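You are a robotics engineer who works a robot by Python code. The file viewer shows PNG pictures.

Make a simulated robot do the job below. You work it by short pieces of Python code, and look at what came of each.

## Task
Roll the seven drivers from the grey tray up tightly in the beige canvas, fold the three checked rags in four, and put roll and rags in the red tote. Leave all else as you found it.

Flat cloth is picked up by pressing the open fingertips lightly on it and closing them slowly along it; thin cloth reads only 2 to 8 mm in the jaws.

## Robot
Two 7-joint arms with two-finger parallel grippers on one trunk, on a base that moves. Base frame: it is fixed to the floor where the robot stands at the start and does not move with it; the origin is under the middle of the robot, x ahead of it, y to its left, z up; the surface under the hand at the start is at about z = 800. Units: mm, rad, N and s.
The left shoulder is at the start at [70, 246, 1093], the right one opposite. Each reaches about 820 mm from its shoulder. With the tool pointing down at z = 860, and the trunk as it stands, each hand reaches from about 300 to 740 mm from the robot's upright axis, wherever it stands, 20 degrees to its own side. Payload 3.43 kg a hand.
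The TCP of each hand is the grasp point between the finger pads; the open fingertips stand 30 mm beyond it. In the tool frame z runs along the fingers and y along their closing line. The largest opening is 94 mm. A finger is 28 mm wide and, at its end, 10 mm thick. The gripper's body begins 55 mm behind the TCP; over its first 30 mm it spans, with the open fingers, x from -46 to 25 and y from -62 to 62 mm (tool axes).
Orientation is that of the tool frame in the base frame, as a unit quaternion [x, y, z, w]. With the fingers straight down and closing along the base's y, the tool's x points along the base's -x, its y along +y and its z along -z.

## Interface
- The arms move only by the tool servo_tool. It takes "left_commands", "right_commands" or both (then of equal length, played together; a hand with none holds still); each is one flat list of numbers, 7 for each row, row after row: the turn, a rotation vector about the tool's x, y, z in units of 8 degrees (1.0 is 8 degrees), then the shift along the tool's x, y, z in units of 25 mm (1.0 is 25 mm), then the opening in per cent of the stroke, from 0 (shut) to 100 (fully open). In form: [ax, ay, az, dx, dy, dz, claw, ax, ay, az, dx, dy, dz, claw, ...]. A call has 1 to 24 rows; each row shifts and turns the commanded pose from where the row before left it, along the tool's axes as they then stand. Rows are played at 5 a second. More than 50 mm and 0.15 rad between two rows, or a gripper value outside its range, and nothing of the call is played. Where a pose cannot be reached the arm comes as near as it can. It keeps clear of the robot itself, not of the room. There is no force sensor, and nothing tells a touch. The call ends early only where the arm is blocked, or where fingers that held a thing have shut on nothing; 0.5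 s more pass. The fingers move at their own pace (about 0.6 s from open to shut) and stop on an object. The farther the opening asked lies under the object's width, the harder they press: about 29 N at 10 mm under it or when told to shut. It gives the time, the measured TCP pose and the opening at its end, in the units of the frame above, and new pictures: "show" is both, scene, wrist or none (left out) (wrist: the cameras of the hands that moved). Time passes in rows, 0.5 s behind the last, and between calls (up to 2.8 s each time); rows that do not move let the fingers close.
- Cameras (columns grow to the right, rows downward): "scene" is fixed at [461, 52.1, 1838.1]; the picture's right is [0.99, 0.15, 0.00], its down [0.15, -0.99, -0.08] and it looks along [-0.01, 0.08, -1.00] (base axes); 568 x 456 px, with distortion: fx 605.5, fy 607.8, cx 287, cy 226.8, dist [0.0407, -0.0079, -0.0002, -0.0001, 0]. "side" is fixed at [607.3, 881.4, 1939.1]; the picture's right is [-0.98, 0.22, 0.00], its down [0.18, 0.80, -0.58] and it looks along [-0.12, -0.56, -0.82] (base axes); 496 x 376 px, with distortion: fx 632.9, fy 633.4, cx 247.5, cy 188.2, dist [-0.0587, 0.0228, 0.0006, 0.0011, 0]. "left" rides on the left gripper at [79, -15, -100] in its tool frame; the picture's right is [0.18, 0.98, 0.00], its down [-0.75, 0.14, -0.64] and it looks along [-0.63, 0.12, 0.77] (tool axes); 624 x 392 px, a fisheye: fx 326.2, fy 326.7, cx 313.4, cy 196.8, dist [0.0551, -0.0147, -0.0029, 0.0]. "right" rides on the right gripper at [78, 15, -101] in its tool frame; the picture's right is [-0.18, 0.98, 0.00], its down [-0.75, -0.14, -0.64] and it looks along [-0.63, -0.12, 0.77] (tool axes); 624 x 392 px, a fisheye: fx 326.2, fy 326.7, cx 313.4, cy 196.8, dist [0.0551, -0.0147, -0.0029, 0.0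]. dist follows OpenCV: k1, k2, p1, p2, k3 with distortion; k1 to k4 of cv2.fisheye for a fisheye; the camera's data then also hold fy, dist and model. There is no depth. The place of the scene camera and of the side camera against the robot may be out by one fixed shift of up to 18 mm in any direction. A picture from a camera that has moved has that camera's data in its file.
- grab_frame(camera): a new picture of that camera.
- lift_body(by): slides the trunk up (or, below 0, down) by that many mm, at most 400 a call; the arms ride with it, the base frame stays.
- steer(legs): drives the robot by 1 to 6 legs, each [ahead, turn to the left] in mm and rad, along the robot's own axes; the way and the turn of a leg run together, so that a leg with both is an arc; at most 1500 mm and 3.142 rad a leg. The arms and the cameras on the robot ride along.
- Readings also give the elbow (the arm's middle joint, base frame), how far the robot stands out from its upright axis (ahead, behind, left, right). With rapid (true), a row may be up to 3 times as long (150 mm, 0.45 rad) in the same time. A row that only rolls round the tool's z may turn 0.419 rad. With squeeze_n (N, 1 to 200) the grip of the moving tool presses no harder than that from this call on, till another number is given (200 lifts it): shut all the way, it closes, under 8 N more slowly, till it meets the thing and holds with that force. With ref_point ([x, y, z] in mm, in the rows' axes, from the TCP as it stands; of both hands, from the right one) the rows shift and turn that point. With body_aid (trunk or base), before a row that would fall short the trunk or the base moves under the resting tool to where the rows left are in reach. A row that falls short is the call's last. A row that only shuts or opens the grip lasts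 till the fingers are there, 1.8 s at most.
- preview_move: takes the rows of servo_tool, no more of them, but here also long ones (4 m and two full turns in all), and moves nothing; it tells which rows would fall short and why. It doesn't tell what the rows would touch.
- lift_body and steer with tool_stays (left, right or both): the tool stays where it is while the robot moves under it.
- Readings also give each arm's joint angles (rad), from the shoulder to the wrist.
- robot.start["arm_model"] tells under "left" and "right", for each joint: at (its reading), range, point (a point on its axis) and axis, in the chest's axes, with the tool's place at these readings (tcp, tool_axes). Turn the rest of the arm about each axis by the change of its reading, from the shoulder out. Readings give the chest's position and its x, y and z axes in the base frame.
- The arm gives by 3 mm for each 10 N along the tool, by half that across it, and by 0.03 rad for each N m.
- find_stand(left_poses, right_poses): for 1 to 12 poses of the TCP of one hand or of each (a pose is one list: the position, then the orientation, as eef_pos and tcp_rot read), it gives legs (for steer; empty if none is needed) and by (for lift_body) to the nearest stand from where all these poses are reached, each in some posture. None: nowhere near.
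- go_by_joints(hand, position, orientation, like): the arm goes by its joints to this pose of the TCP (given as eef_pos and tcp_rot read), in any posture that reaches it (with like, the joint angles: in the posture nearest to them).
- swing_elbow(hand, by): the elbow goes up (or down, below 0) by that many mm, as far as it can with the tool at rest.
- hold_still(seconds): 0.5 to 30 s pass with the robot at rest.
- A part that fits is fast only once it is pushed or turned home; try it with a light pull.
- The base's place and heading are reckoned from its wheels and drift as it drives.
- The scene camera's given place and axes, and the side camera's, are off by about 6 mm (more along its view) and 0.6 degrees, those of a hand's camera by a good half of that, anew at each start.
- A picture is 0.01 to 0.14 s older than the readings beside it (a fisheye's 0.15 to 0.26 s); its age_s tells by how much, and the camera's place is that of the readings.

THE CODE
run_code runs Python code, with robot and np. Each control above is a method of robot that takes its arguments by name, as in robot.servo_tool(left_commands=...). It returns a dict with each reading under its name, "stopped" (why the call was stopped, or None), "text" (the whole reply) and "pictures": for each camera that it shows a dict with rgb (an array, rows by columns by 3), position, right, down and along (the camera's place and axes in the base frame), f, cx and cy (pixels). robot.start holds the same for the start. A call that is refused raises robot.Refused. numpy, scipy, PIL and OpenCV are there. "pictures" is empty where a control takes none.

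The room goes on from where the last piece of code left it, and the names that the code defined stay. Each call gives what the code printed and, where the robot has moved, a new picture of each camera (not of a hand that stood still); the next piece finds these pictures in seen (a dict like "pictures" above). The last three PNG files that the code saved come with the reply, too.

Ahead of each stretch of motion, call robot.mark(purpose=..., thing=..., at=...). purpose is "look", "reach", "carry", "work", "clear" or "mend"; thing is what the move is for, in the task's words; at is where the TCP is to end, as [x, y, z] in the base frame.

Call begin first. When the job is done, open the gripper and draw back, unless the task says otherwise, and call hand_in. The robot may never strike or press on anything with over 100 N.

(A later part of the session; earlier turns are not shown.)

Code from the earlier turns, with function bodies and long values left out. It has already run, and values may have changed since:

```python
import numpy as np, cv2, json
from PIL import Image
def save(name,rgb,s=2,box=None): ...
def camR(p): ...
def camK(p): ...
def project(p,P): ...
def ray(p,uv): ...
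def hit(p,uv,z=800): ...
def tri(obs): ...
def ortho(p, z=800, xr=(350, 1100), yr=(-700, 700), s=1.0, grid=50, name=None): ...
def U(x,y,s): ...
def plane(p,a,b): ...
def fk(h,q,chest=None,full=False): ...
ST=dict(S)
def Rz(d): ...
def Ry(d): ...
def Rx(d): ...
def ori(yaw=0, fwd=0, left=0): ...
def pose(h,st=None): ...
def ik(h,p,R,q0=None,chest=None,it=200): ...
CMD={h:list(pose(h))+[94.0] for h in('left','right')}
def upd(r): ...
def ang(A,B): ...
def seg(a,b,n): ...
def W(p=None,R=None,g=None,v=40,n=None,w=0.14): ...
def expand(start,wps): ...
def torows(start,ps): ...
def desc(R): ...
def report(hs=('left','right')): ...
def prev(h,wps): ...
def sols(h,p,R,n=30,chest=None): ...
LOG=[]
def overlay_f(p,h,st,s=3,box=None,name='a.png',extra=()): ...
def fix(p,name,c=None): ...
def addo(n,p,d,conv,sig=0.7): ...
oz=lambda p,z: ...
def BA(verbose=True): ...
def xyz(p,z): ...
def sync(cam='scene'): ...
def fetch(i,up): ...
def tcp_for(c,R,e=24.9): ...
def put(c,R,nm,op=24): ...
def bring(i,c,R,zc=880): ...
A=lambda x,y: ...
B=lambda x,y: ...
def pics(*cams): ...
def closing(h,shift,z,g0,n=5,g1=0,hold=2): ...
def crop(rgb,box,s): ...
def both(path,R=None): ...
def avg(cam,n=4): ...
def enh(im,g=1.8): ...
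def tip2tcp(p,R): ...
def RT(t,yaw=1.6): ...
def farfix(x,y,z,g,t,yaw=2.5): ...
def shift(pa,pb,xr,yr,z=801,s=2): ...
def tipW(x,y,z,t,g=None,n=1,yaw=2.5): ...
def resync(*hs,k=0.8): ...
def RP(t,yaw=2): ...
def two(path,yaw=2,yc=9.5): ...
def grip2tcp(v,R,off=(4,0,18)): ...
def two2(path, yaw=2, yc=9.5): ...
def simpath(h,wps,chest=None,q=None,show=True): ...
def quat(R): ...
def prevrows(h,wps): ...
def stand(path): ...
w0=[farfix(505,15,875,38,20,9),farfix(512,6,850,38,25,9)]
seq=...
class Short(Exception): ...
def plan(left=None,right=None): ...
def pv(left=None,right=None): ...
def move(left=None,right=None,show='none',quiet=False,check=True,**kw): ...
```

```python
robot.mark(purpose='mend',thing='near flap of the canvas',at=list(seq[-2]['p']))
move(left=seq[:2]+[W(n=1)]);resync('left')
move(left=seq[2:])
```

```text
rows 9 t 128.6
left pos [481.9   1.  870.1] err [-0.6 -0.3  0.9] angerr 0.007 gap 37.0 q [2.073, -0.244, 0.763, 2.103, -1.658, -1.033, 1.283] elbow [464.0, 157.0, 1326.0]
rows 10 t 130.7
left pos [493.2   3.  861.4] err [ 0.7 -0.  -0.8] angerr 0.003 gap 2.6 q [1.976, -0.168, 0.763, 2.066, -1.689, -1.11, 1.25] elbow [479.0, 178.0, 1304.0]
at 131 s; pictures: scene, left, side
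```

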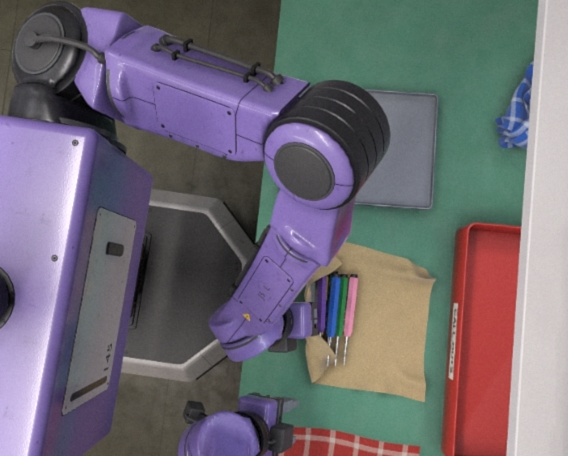

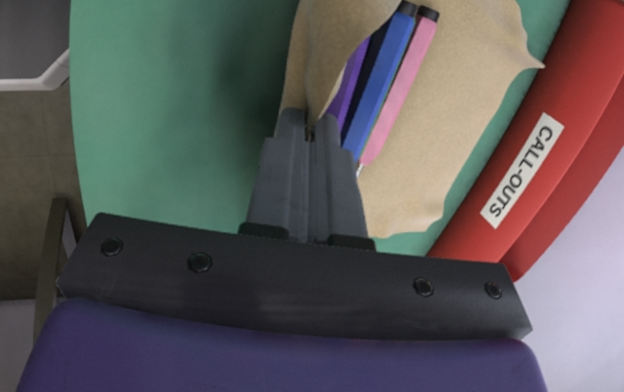

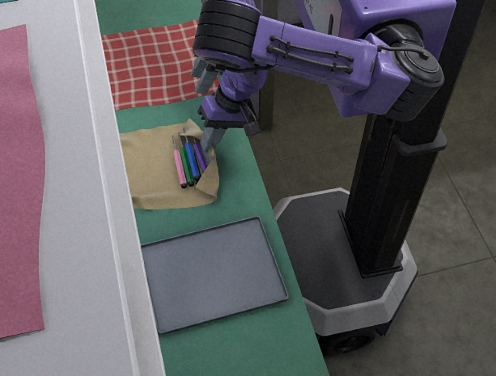

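```python
robot.mark(purpose='mend',thing='lay the near flap of the canvas flat',at=[448,5,835])
move(left=[tipW(495,5,841,19,yaw=7),tipW(480,5,840,13,yaw=5),tipW(465,5,832,7,yaw=3),tipW(454,5,818,2,yaw=2),tipW(448,5,805,0,yaw=2)])
Q={c:avg(c,3) for c in('left','right','side','scene')}
Image.fromarray(np.vstack([enh(ortho(Q[c],z=805,xr=(390,600),yr=(-130,150),s=3.2,grid=20),2) for c in('right','side')])).save('a.png')
```

```text
rows 5 t 133.1
left pos [449.7   4.8 835.6] err [ 1.7 -0.2  0.6] angerr 0.009 gap 2.6 q [1.836, 0.021, 0.792, 2.011, -1.415, -0.899, 0.621] elbow [497.0, 231.0, 1268.0]
at 133 s; pictures: scene, left, side, a.png
```

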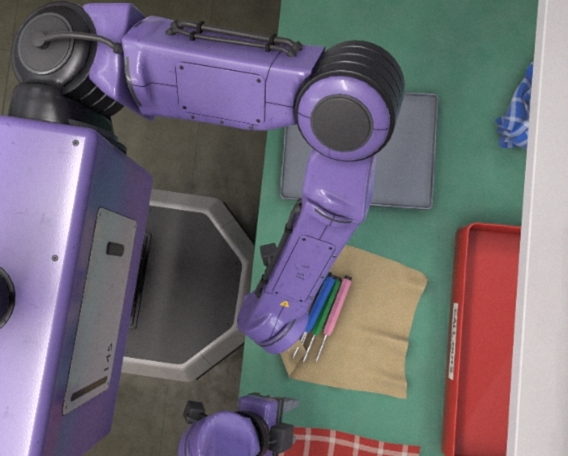

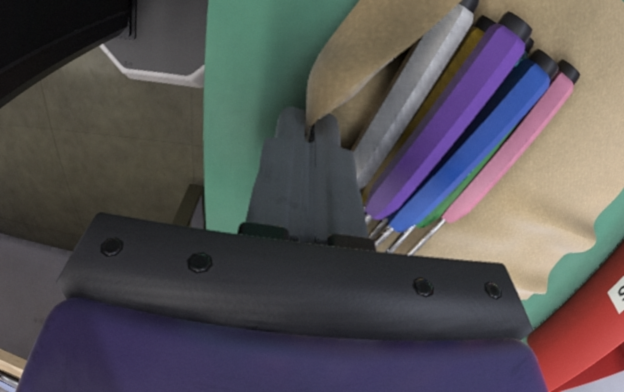

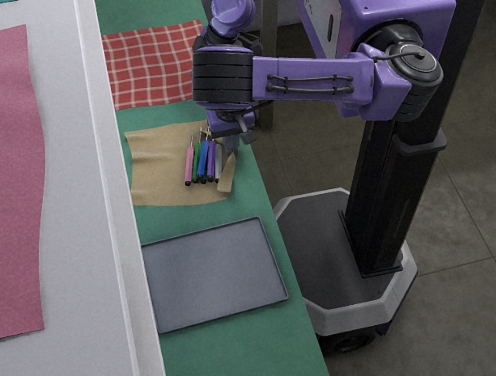

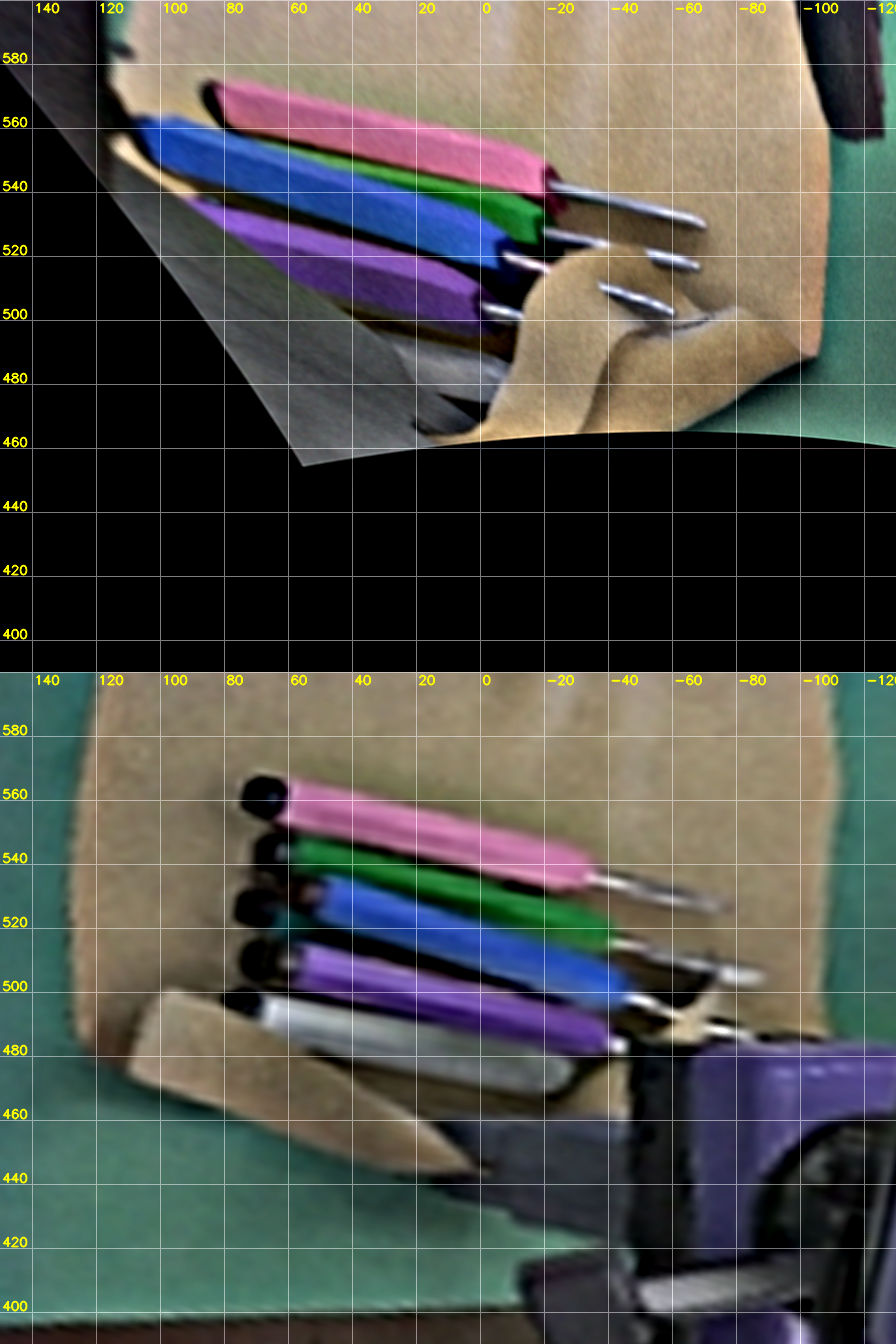

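```python
Q['right']=avg('right',6);Q['scene']=avg('scene',6)
Image.fromarray(enh(crop(Q['right']['rgb'],(370,0,620,150),5.5),1.8)).save('a.png')
Image.fromarray(enh(ortho(Q['scene'],z=812,xr=(420,720),yr=(-130,160),s=3.6,grid=20),1.8)).save('b.png')
```

```text
at 133 s; pictures: a.png, b.png
```

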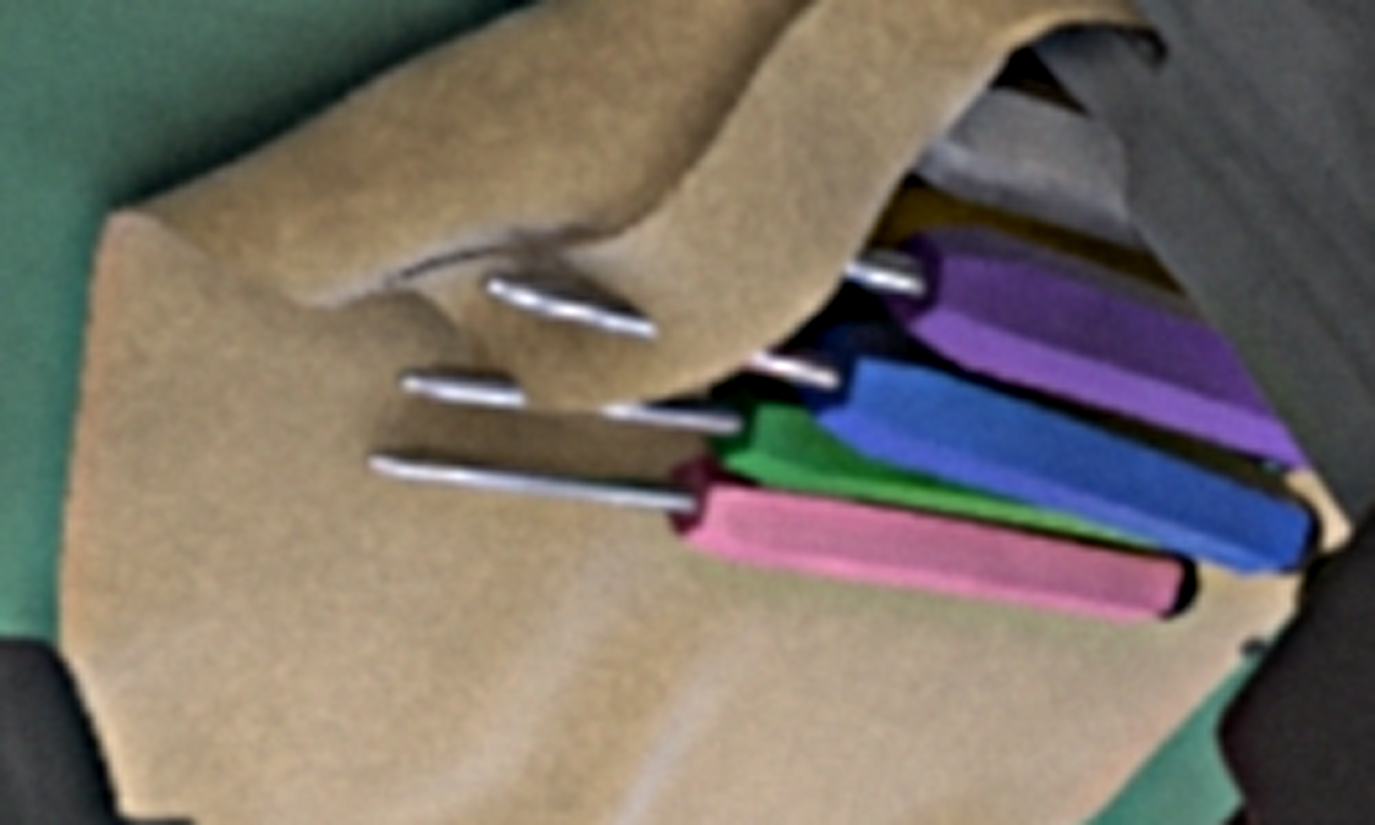

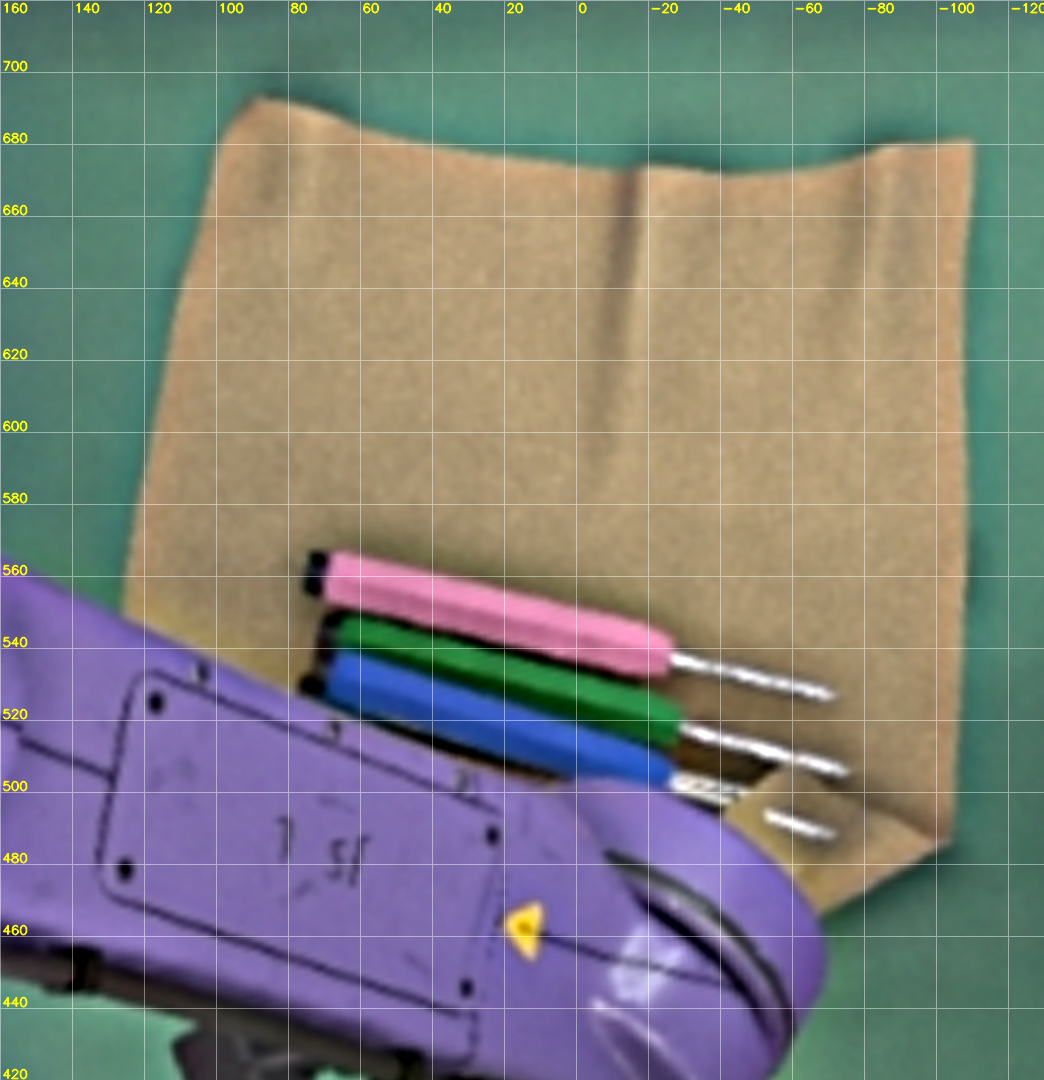

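```python
robot.mark(purpose='mend',thing='near flap of the canvas, then the blue driver caught in it',at=[505,45,885])
move(left=[tipW(448,5,800.5,0,yaw=2),tipW(442,5,800.3,0,12,yaw=2),tipW(436,5,800.3,0,24,yaw=2),tipW(430,5,800.3,0,36,yaw=2),tipW(430,5,822,0,yaw=2),tipW(445,12,850,0,yaw=-2),W([512,42,885],RT(0,-16),26,n=3)])
Q={c:avg(c,3) for c in('left','right','side')}
Image.fromarray(np.vstack([enh(ortho(Q[c],z=820,xr=(400,590),yr=(-130,150),s=3.4,grid=20),1.7) for c in('left','side')])).save('a.png')
```

```text
rows 9 t 135.6
left pos [512.   42.1 884.5] err [ 0.   0.1 -0.5] angerr 0.003 gap 26.1 q [1.902, 0.265, 0.85, 2.002, -1.23, -1.026, 0.019] elbow [488.0, 301.0, 1287.0]
at 136 s; pictures: scene, left, side, a.png
```

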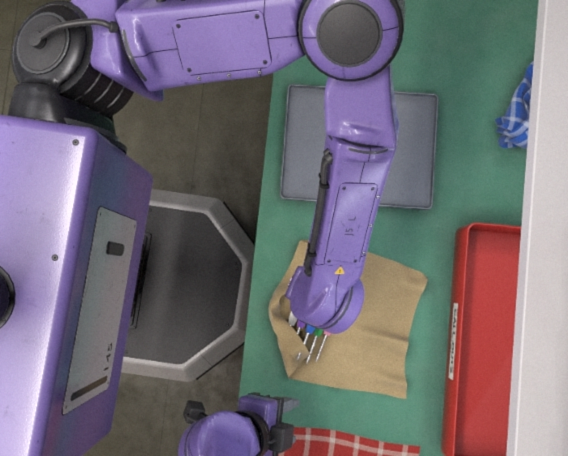

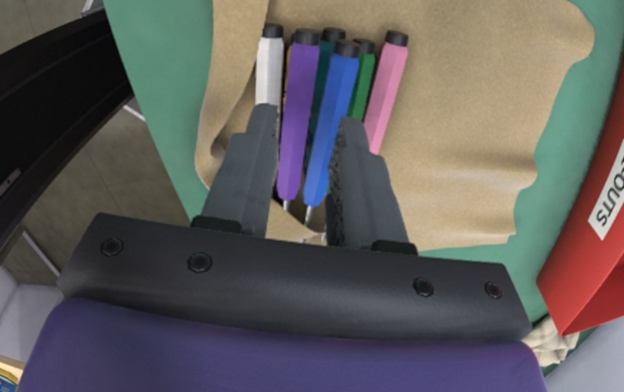

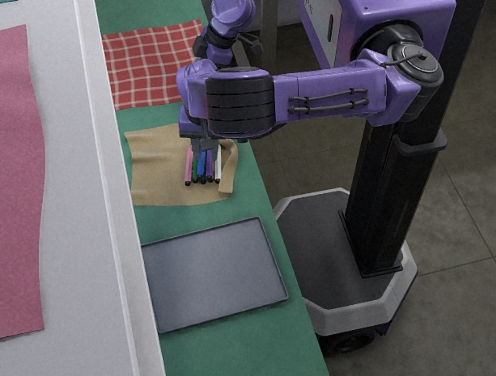

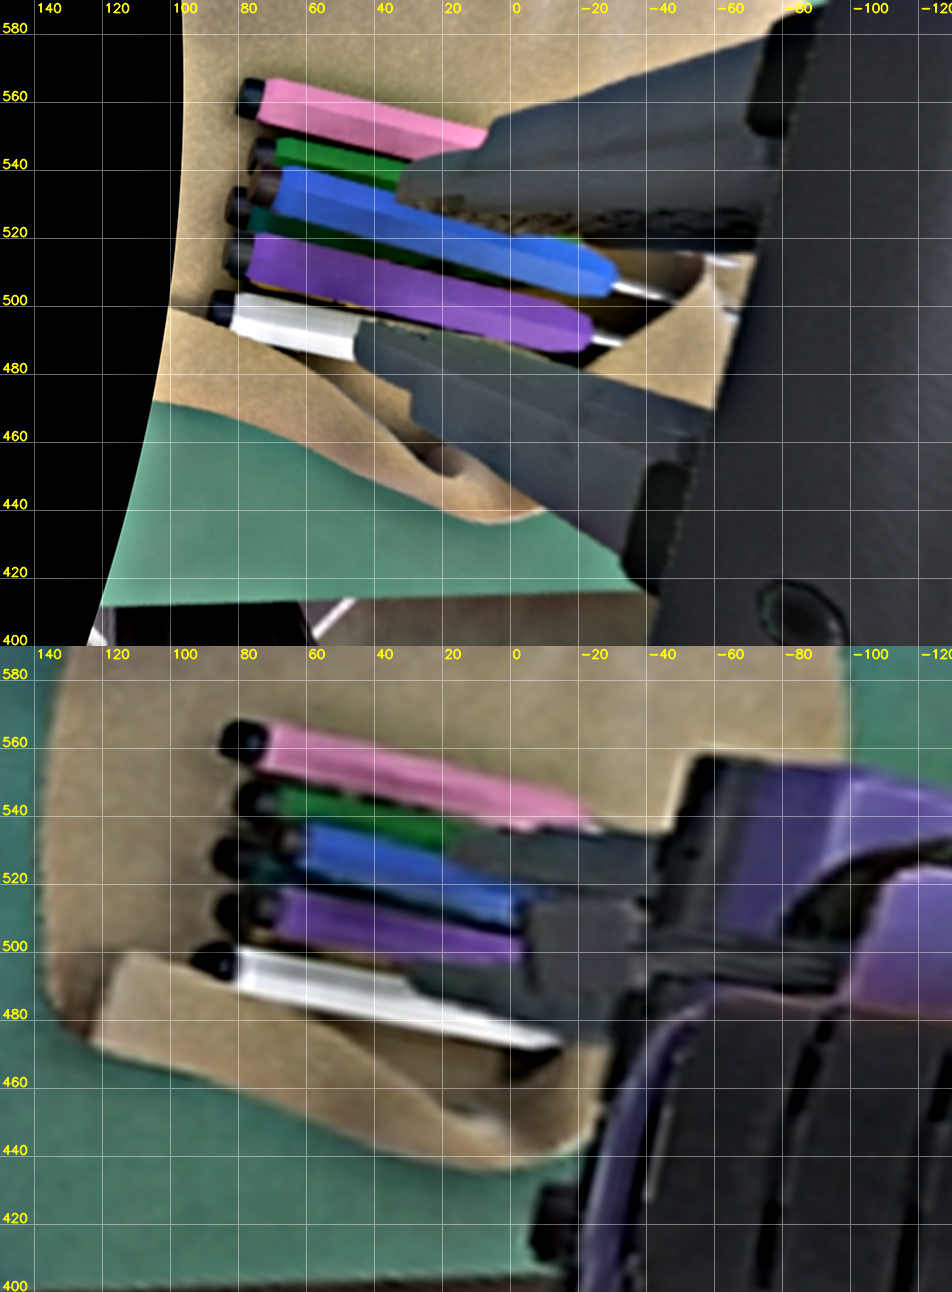

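```python
report()
```

```text
left pos [512.   42.1 884.5] err [ 0.   0.1 -0.5] angerr 0.003 gap 26.1 q [1.902, 0.265, 0.85, 2.002, -1.23, -1.026, 0.019] elbow [488.0, 301.0, 1287.0]
right pos [ 482.6 -155.5  899.8] err [0.1 0.3 0. ] angerr 0.002 gap 42.9 q [2.203, 0.374, 0.45, 2.506, 0.454, 0.977, -1.08] elbow [449.0, -340.0, 1353.0]
at 136 s; pictures: none, as the robot has not moved
```

```python
P={c:avg(c,4) for c in ['scene','side','left','right']}
a=ortho(P['scene'],808,(380,740),(-200,200),2.4,grid=50)
b=ortho(P['side'],808,(380,740),(-200,200),2.4,grid=50)
Image.fromarray(np.hstack([a,b])).save('a.png')
save('l.png',P['left']['rgb'],2.2);save('r.png',P['right']['rgb'],2.2)
```

```text
at 136 s; pictures: a.png, l.png, r.png
```

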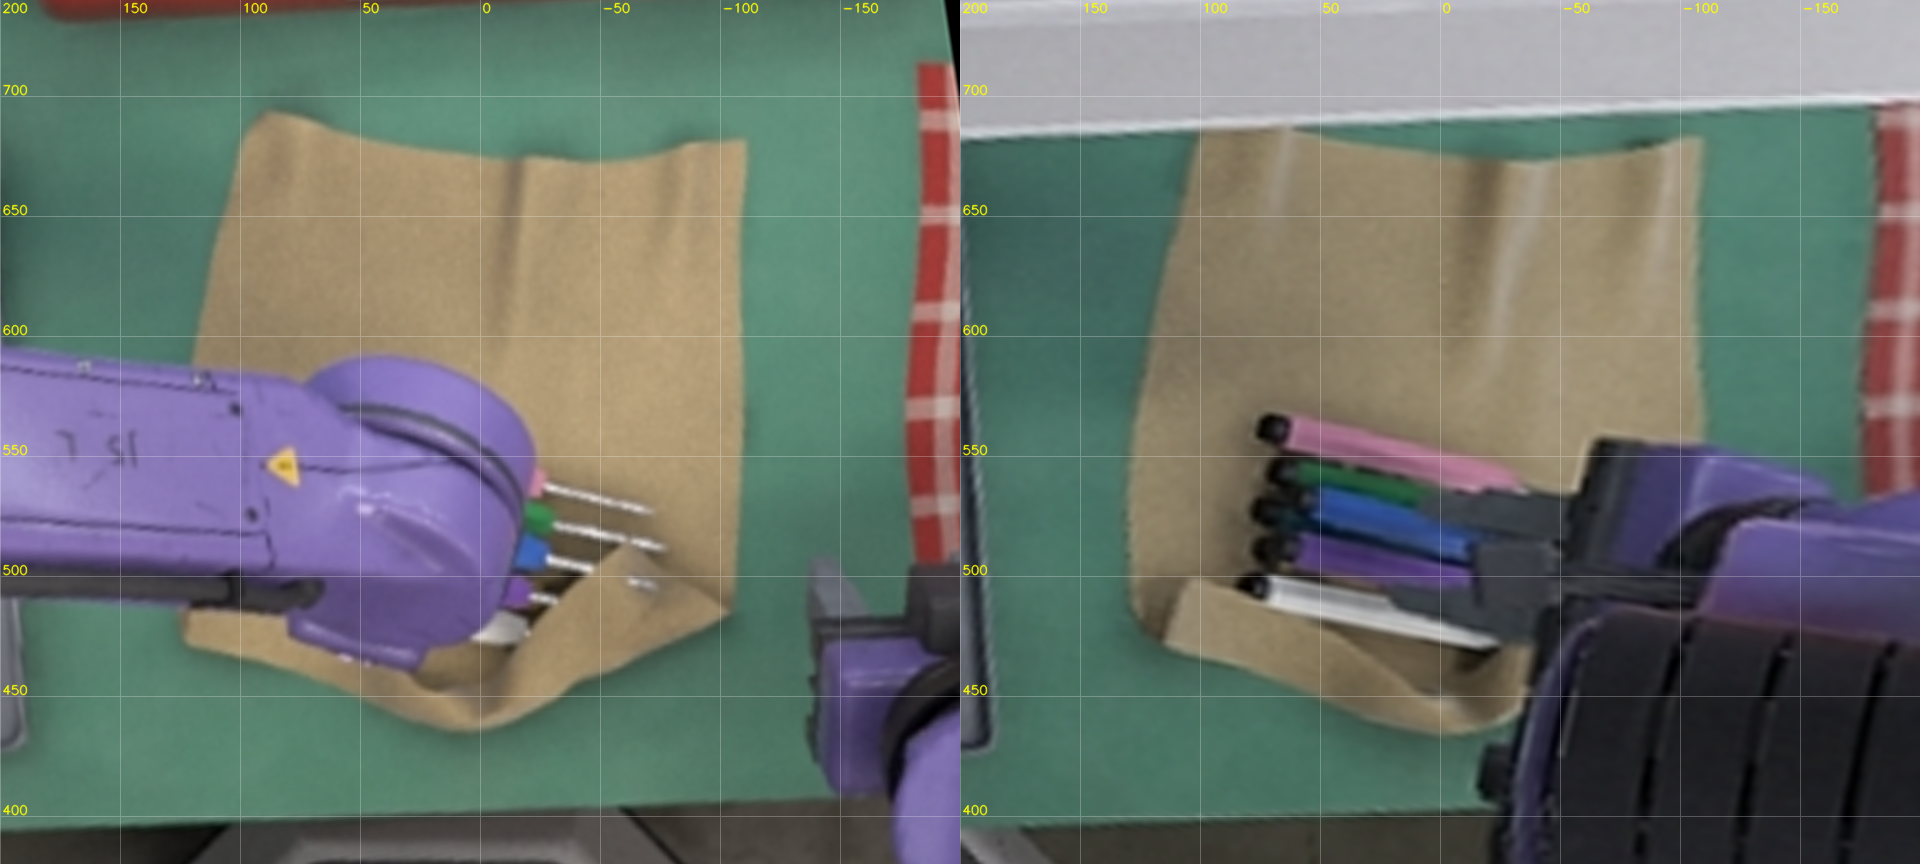

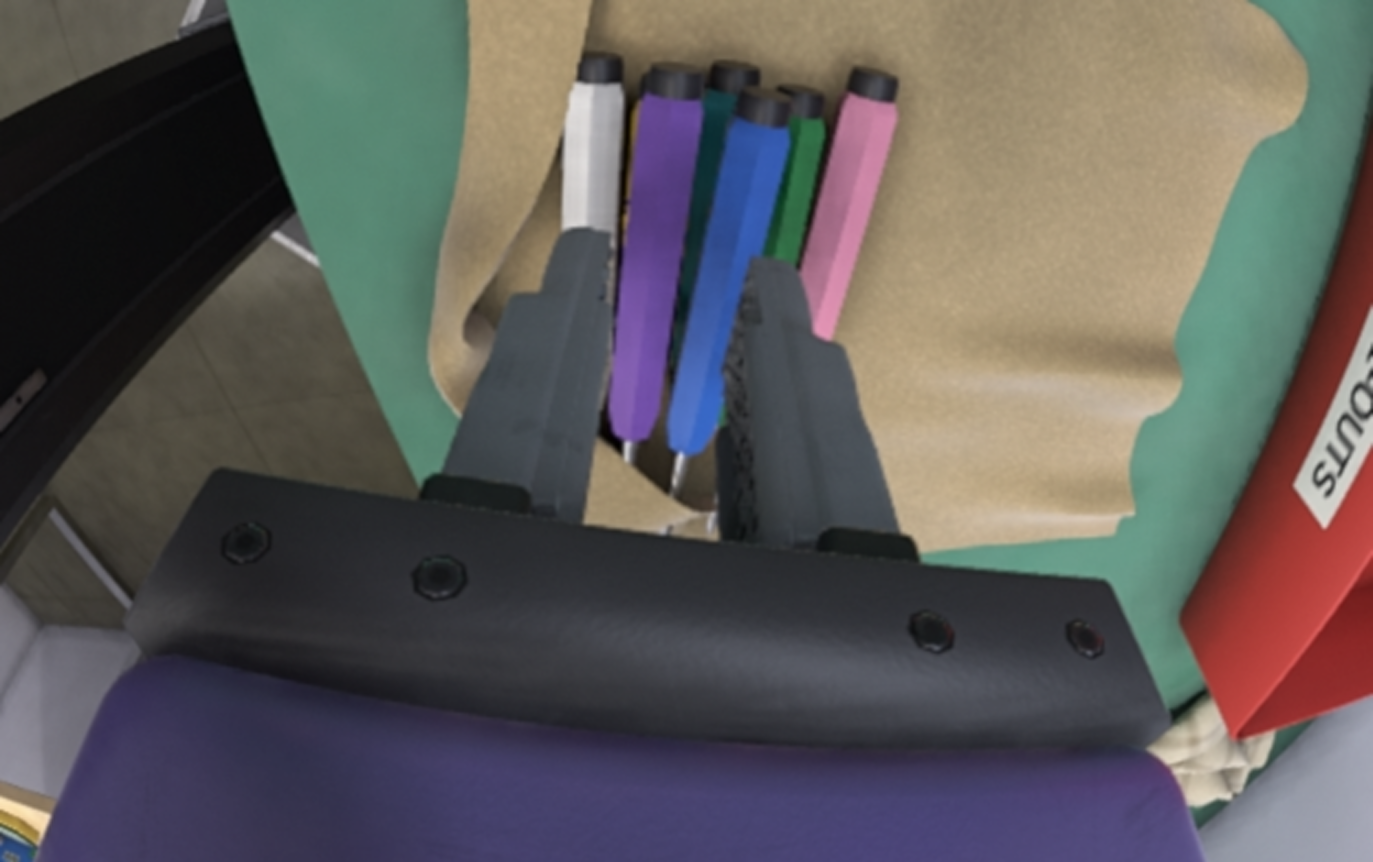

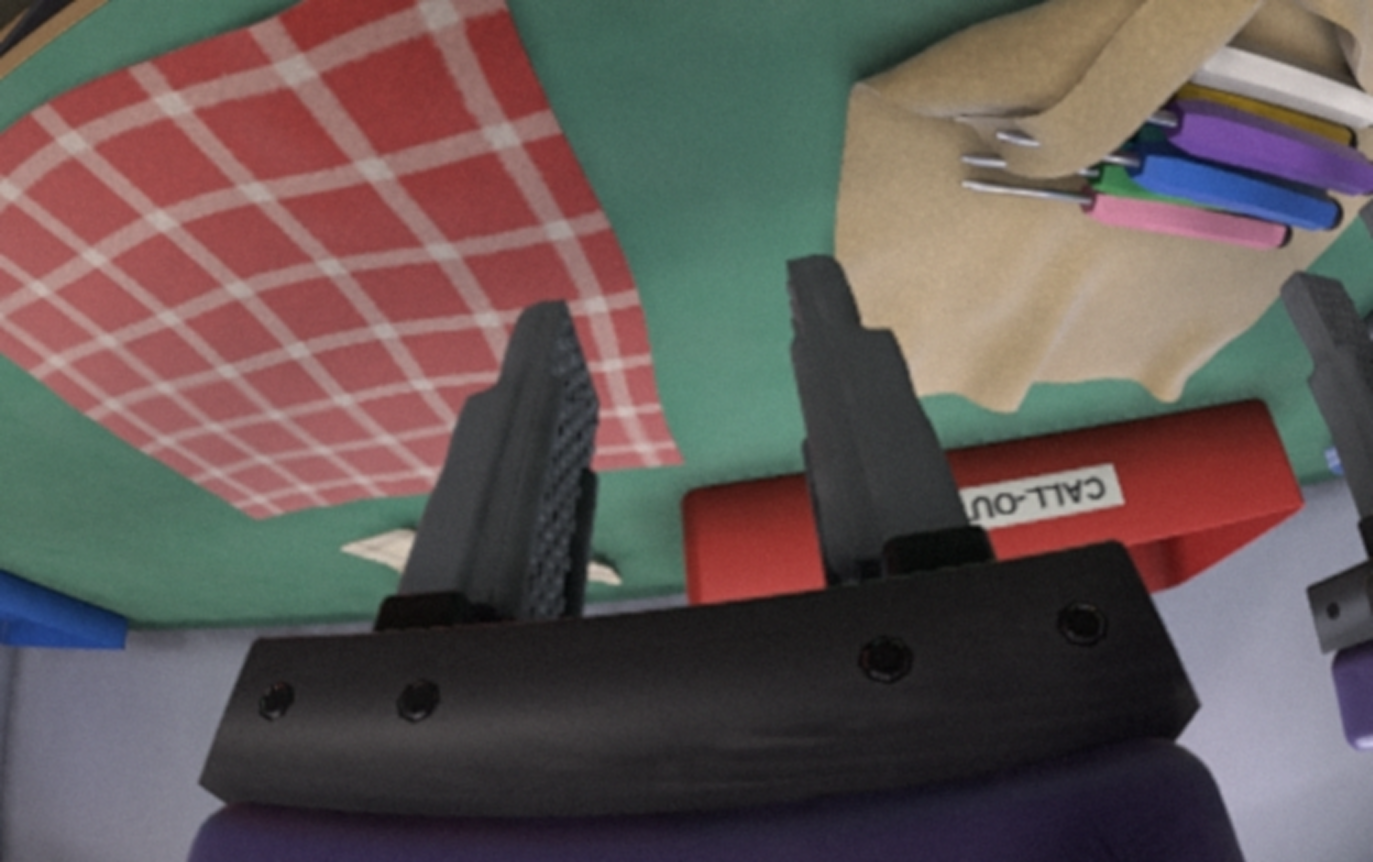

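```python
a=ortho(P['left'],823,(460,590),(-70,120),6,grid=10)
Image.fromarray(a).save('a.png')
save('r.png',P['right']['rgb'],7,(370,0,624,140))
for h in ['left','right']:
    print(h,[ (np.round(j['range'],2).tolist(),np.round(j['axis'],2).tolist()) for j in robot.start['arm_model'][h]['joints']] if 'joints' in robot.start['arm_model'][h] else robot.start['arm_model'][h])
print(CMD)
```

```text
left {'at': [2.64836, 1.43571, 0.85416, 1.90869, -0.44558, -2.37312, 1.34792], 'range': [[-1.15192, 2.96706], [-0.40143, 2.56563], [-2.56563, 2.56563], [0.03491, 2.51327], [-2.86234, 2.86234], [-2.86234, 2.86234], [-3.00197, 3.00197]], 'point': [[69.9, 176.8, 0.1], [69.9, 246.0, 0.1], [75.4, 332.1, 10.4], [116.0, 529.9, 44.8], [218.8, 511.2, 82.4], [414.0, 414.7, 148.0], [414.1, 415.0, 93.0]], 'axis': [[0.0, -1.0, -0.0002], [-0.8809, -0.0001, 0.4733], [-0.0637, -0.9909, -0.1188], [0.3561, 0.0886, -0.9302], [-0.8584, 0.4243, -0.2882], [-0.8454, -0.1933, 0.4979], [-0.0016, -0.0049, 1.0]], 'slides': [False, False, False, False, False, False, False], 'tcp': [414.3, 415.7, -42.0], 'tool_axes': [[-1.0, 0.0006, -0.0015], [0.0006, 1.0, 0.0049], [0.0016, 0.0049, -1.0]]}
right {'at': [2.17939, 0.0082, 1.03411, 1.3912, 1.8689, 1.4954, -2.48291], 'range': [[-1.15192, 2.96706], [-0.40143, 2.56563], [-2.56563, 2.56563], [0.03491, 2.51327], [-2.86234, 2.86234], [-2.86234, 2.86234], [-3.00197, 3.00197]], 'point': [[69.9, -177.3, 0.0], [69.9, -246.5, 0.0], [141.1, -247.2, 49.7], [316.2, -223.4, 153.3], [385.7, -137.9, 139.4], [485.7, 54.1, 69.7], [485.8, 54.1, 14.7]], 'axis': [[0.0, -1.0, -0.0002], [0.5718, 0.0002, -0.8204], [0.8204, -0.0083, 0.5718], [-0.488, 0.5111, 0.7075], [0.4399, 0.8441, -0.3064], [-0.5281, 0.6861, -0.5004], [0.0005, 0.0001, -1.0]], 'slides': [False, False, False, False,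 False, False, False], 'tcp': [485.8, 54.1, -120.3], 'tool_axes': [[-1.0, 0.0025, -0.0005], [0.0025, 1.0, 0.0001], [0.0005, 0.0001, -1.0]]}
{'left': [array([512.,  42., 885.]), array([[ 0.27563736,  0.9612617 ,  0.        ],
       [ 0.9612617 , -0.27563736,  0.        ],
       [ 0.        ,  0.        , -1.        ]]), np.float64(26.0)], 'right': [array([ 482.5, -155.8,  899.8]), array([[-0.91536962, -0.03644488,  0.40096163],
       [-0.03398684,  0.99933453,  0.01324342],
       [-0.40117746, -0.0015048 , -0.91599912]]), 43.0]}
at 136 s; pictures: a.png, r.png
```

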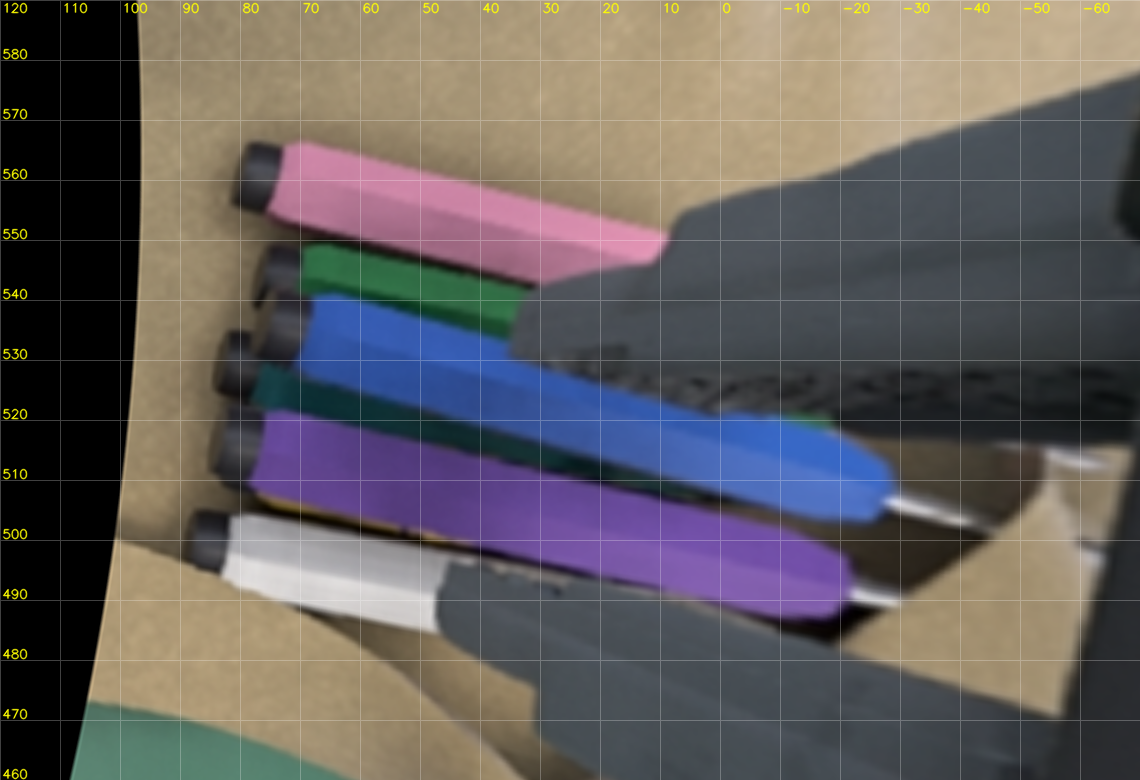

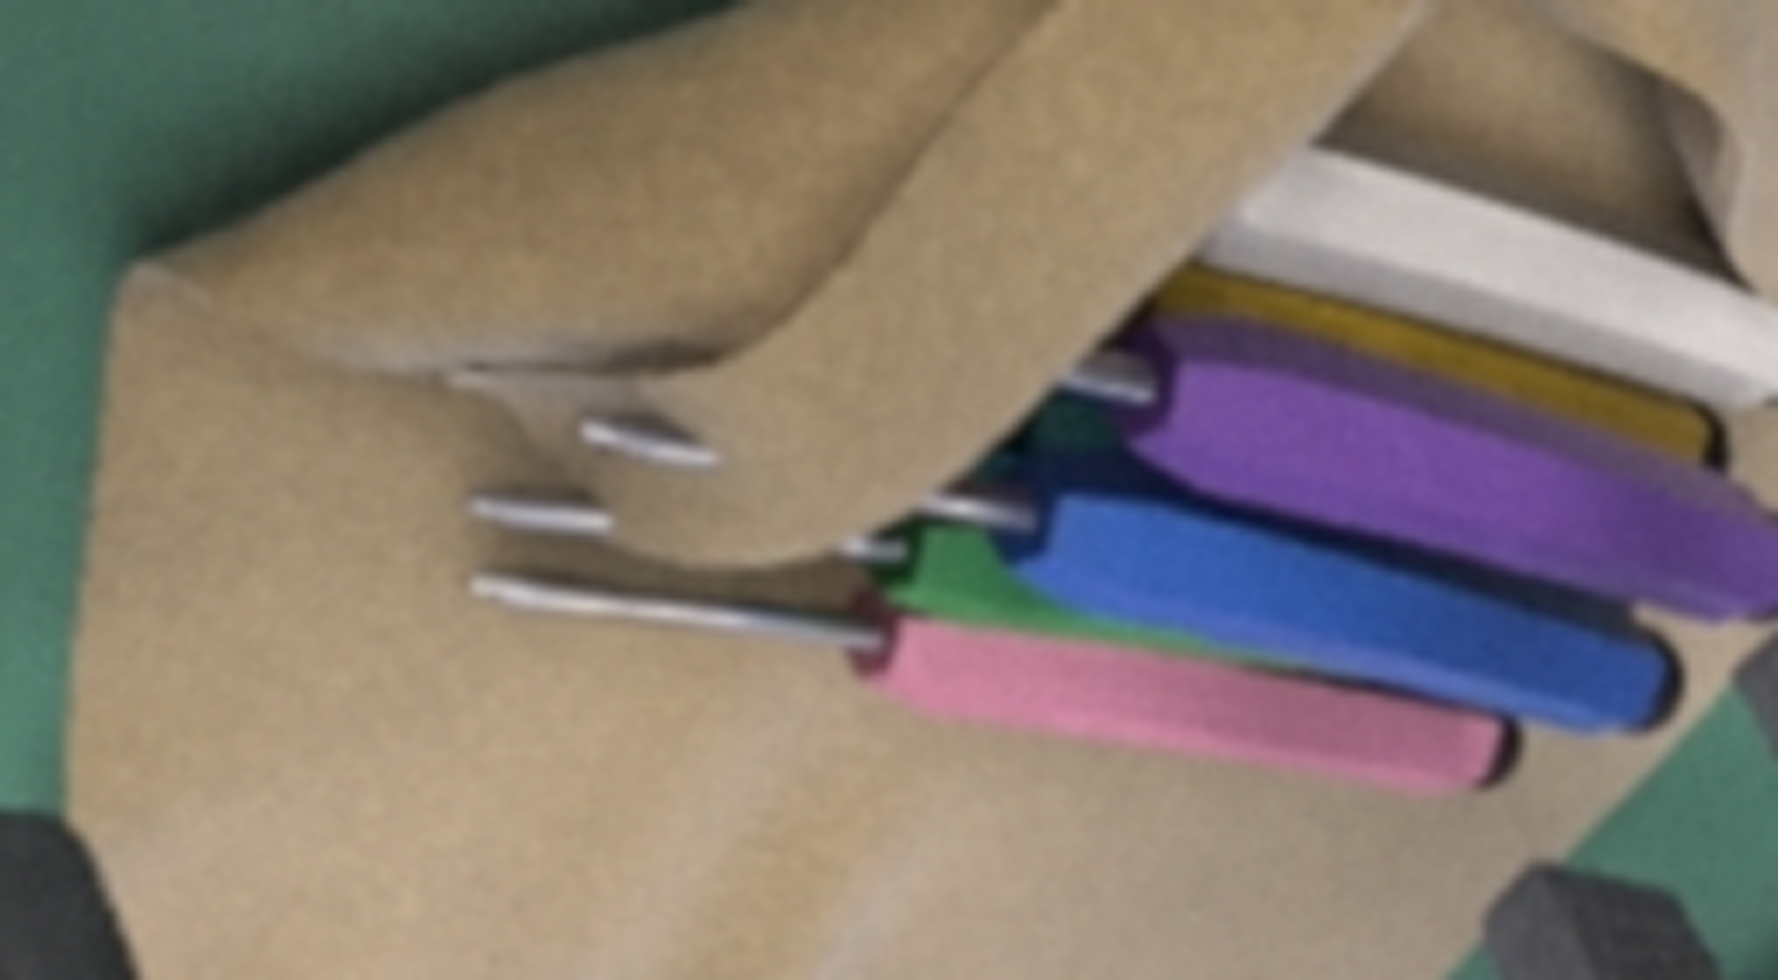

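```python
R=RT(0,-14)
c=np.array([514.3,33,850.3])
robot.mark(purpose='mend',thing='blue driver stuck through the canvas flap',at=c.tolist())
r=move(left=[W(c+[0,0,16],R,47,n=3),W(c,R,47,n=3),W(g=38,n=1),W(g=33,n=1),W(g=28,n=1),W(g=22,n=1),W(n=2)],show='wrist')
p=fix(r['pictures']['left'],'left');save('l.png',p['rgb'],2.2)
```

```text
rows 12 t 143.5
left pos [514.8  32.8 849.8] err [ 0.5 -0.2 -0.5] angerr 0.005 gap 27.5 q [1.826, 0.192, 0.813, 1.915, -1.286, -0.97, 0.056] elbow [496.0, 280.0, 1265.0]
at 144 s; pictures: scene, left, side, l.png
```

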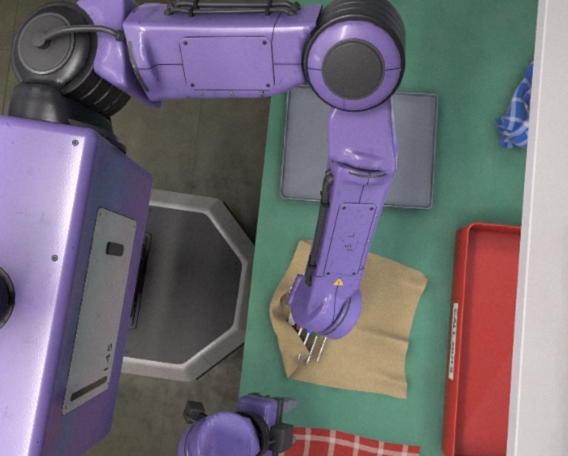

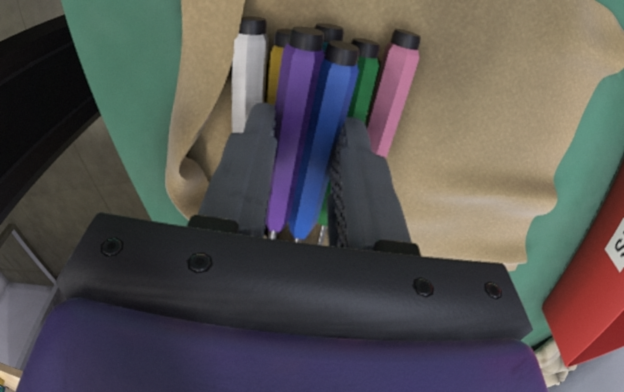

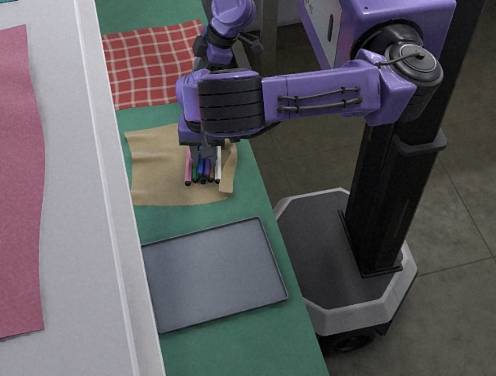

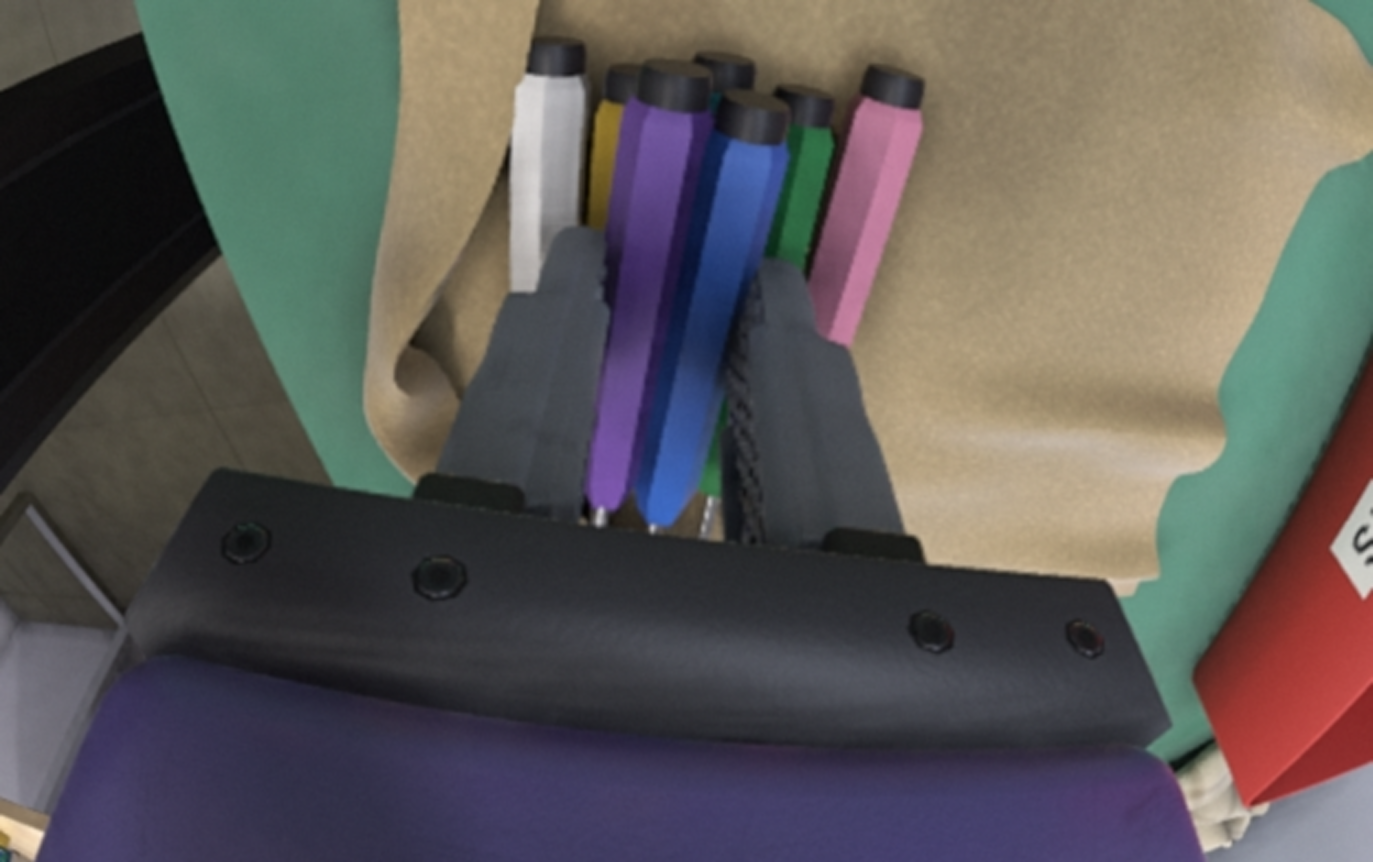

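```python
ax=np.array([np.sin(np.radians(14)),np.cos(np.radians(14)),0])
c1=c+ax*40+[0,0,4]
robot.mark(purpose='mend',thing='blue driver stuck through the canvas flap',at=c1.tolist())
r=move(left=[W(c+ax*4+[0,0,3],g=20,n=1),W(c1,n=5)],show='none')
P={k:avg(k,3) for k in ['scene','side','left','right']}
a=ortho(P['scene'],808,(380,740),(-200,200),2.4,grid=50)
b=ortho(P['side'],808,(380,740),(-200,200),2.4,grid=50)
Image.fromarray(np.hstack([a,b])).save('a.png')
save('r.png',P['right']['rgb'],6,(370,0,624,140))
```

```text
rows 6 t 145.2
left pos [524.   72.3 853.8] err [ 0.   0.5 -0.5] angerr 0.003 gap 27.0 q [1.861, 0.312, 0.771, 1.974, -1.309, -0.96, -0.017] elbow [488.0, 316.0, 1272.0]
at 149 s; pictures: scene, left, side, a.png, r.png
```

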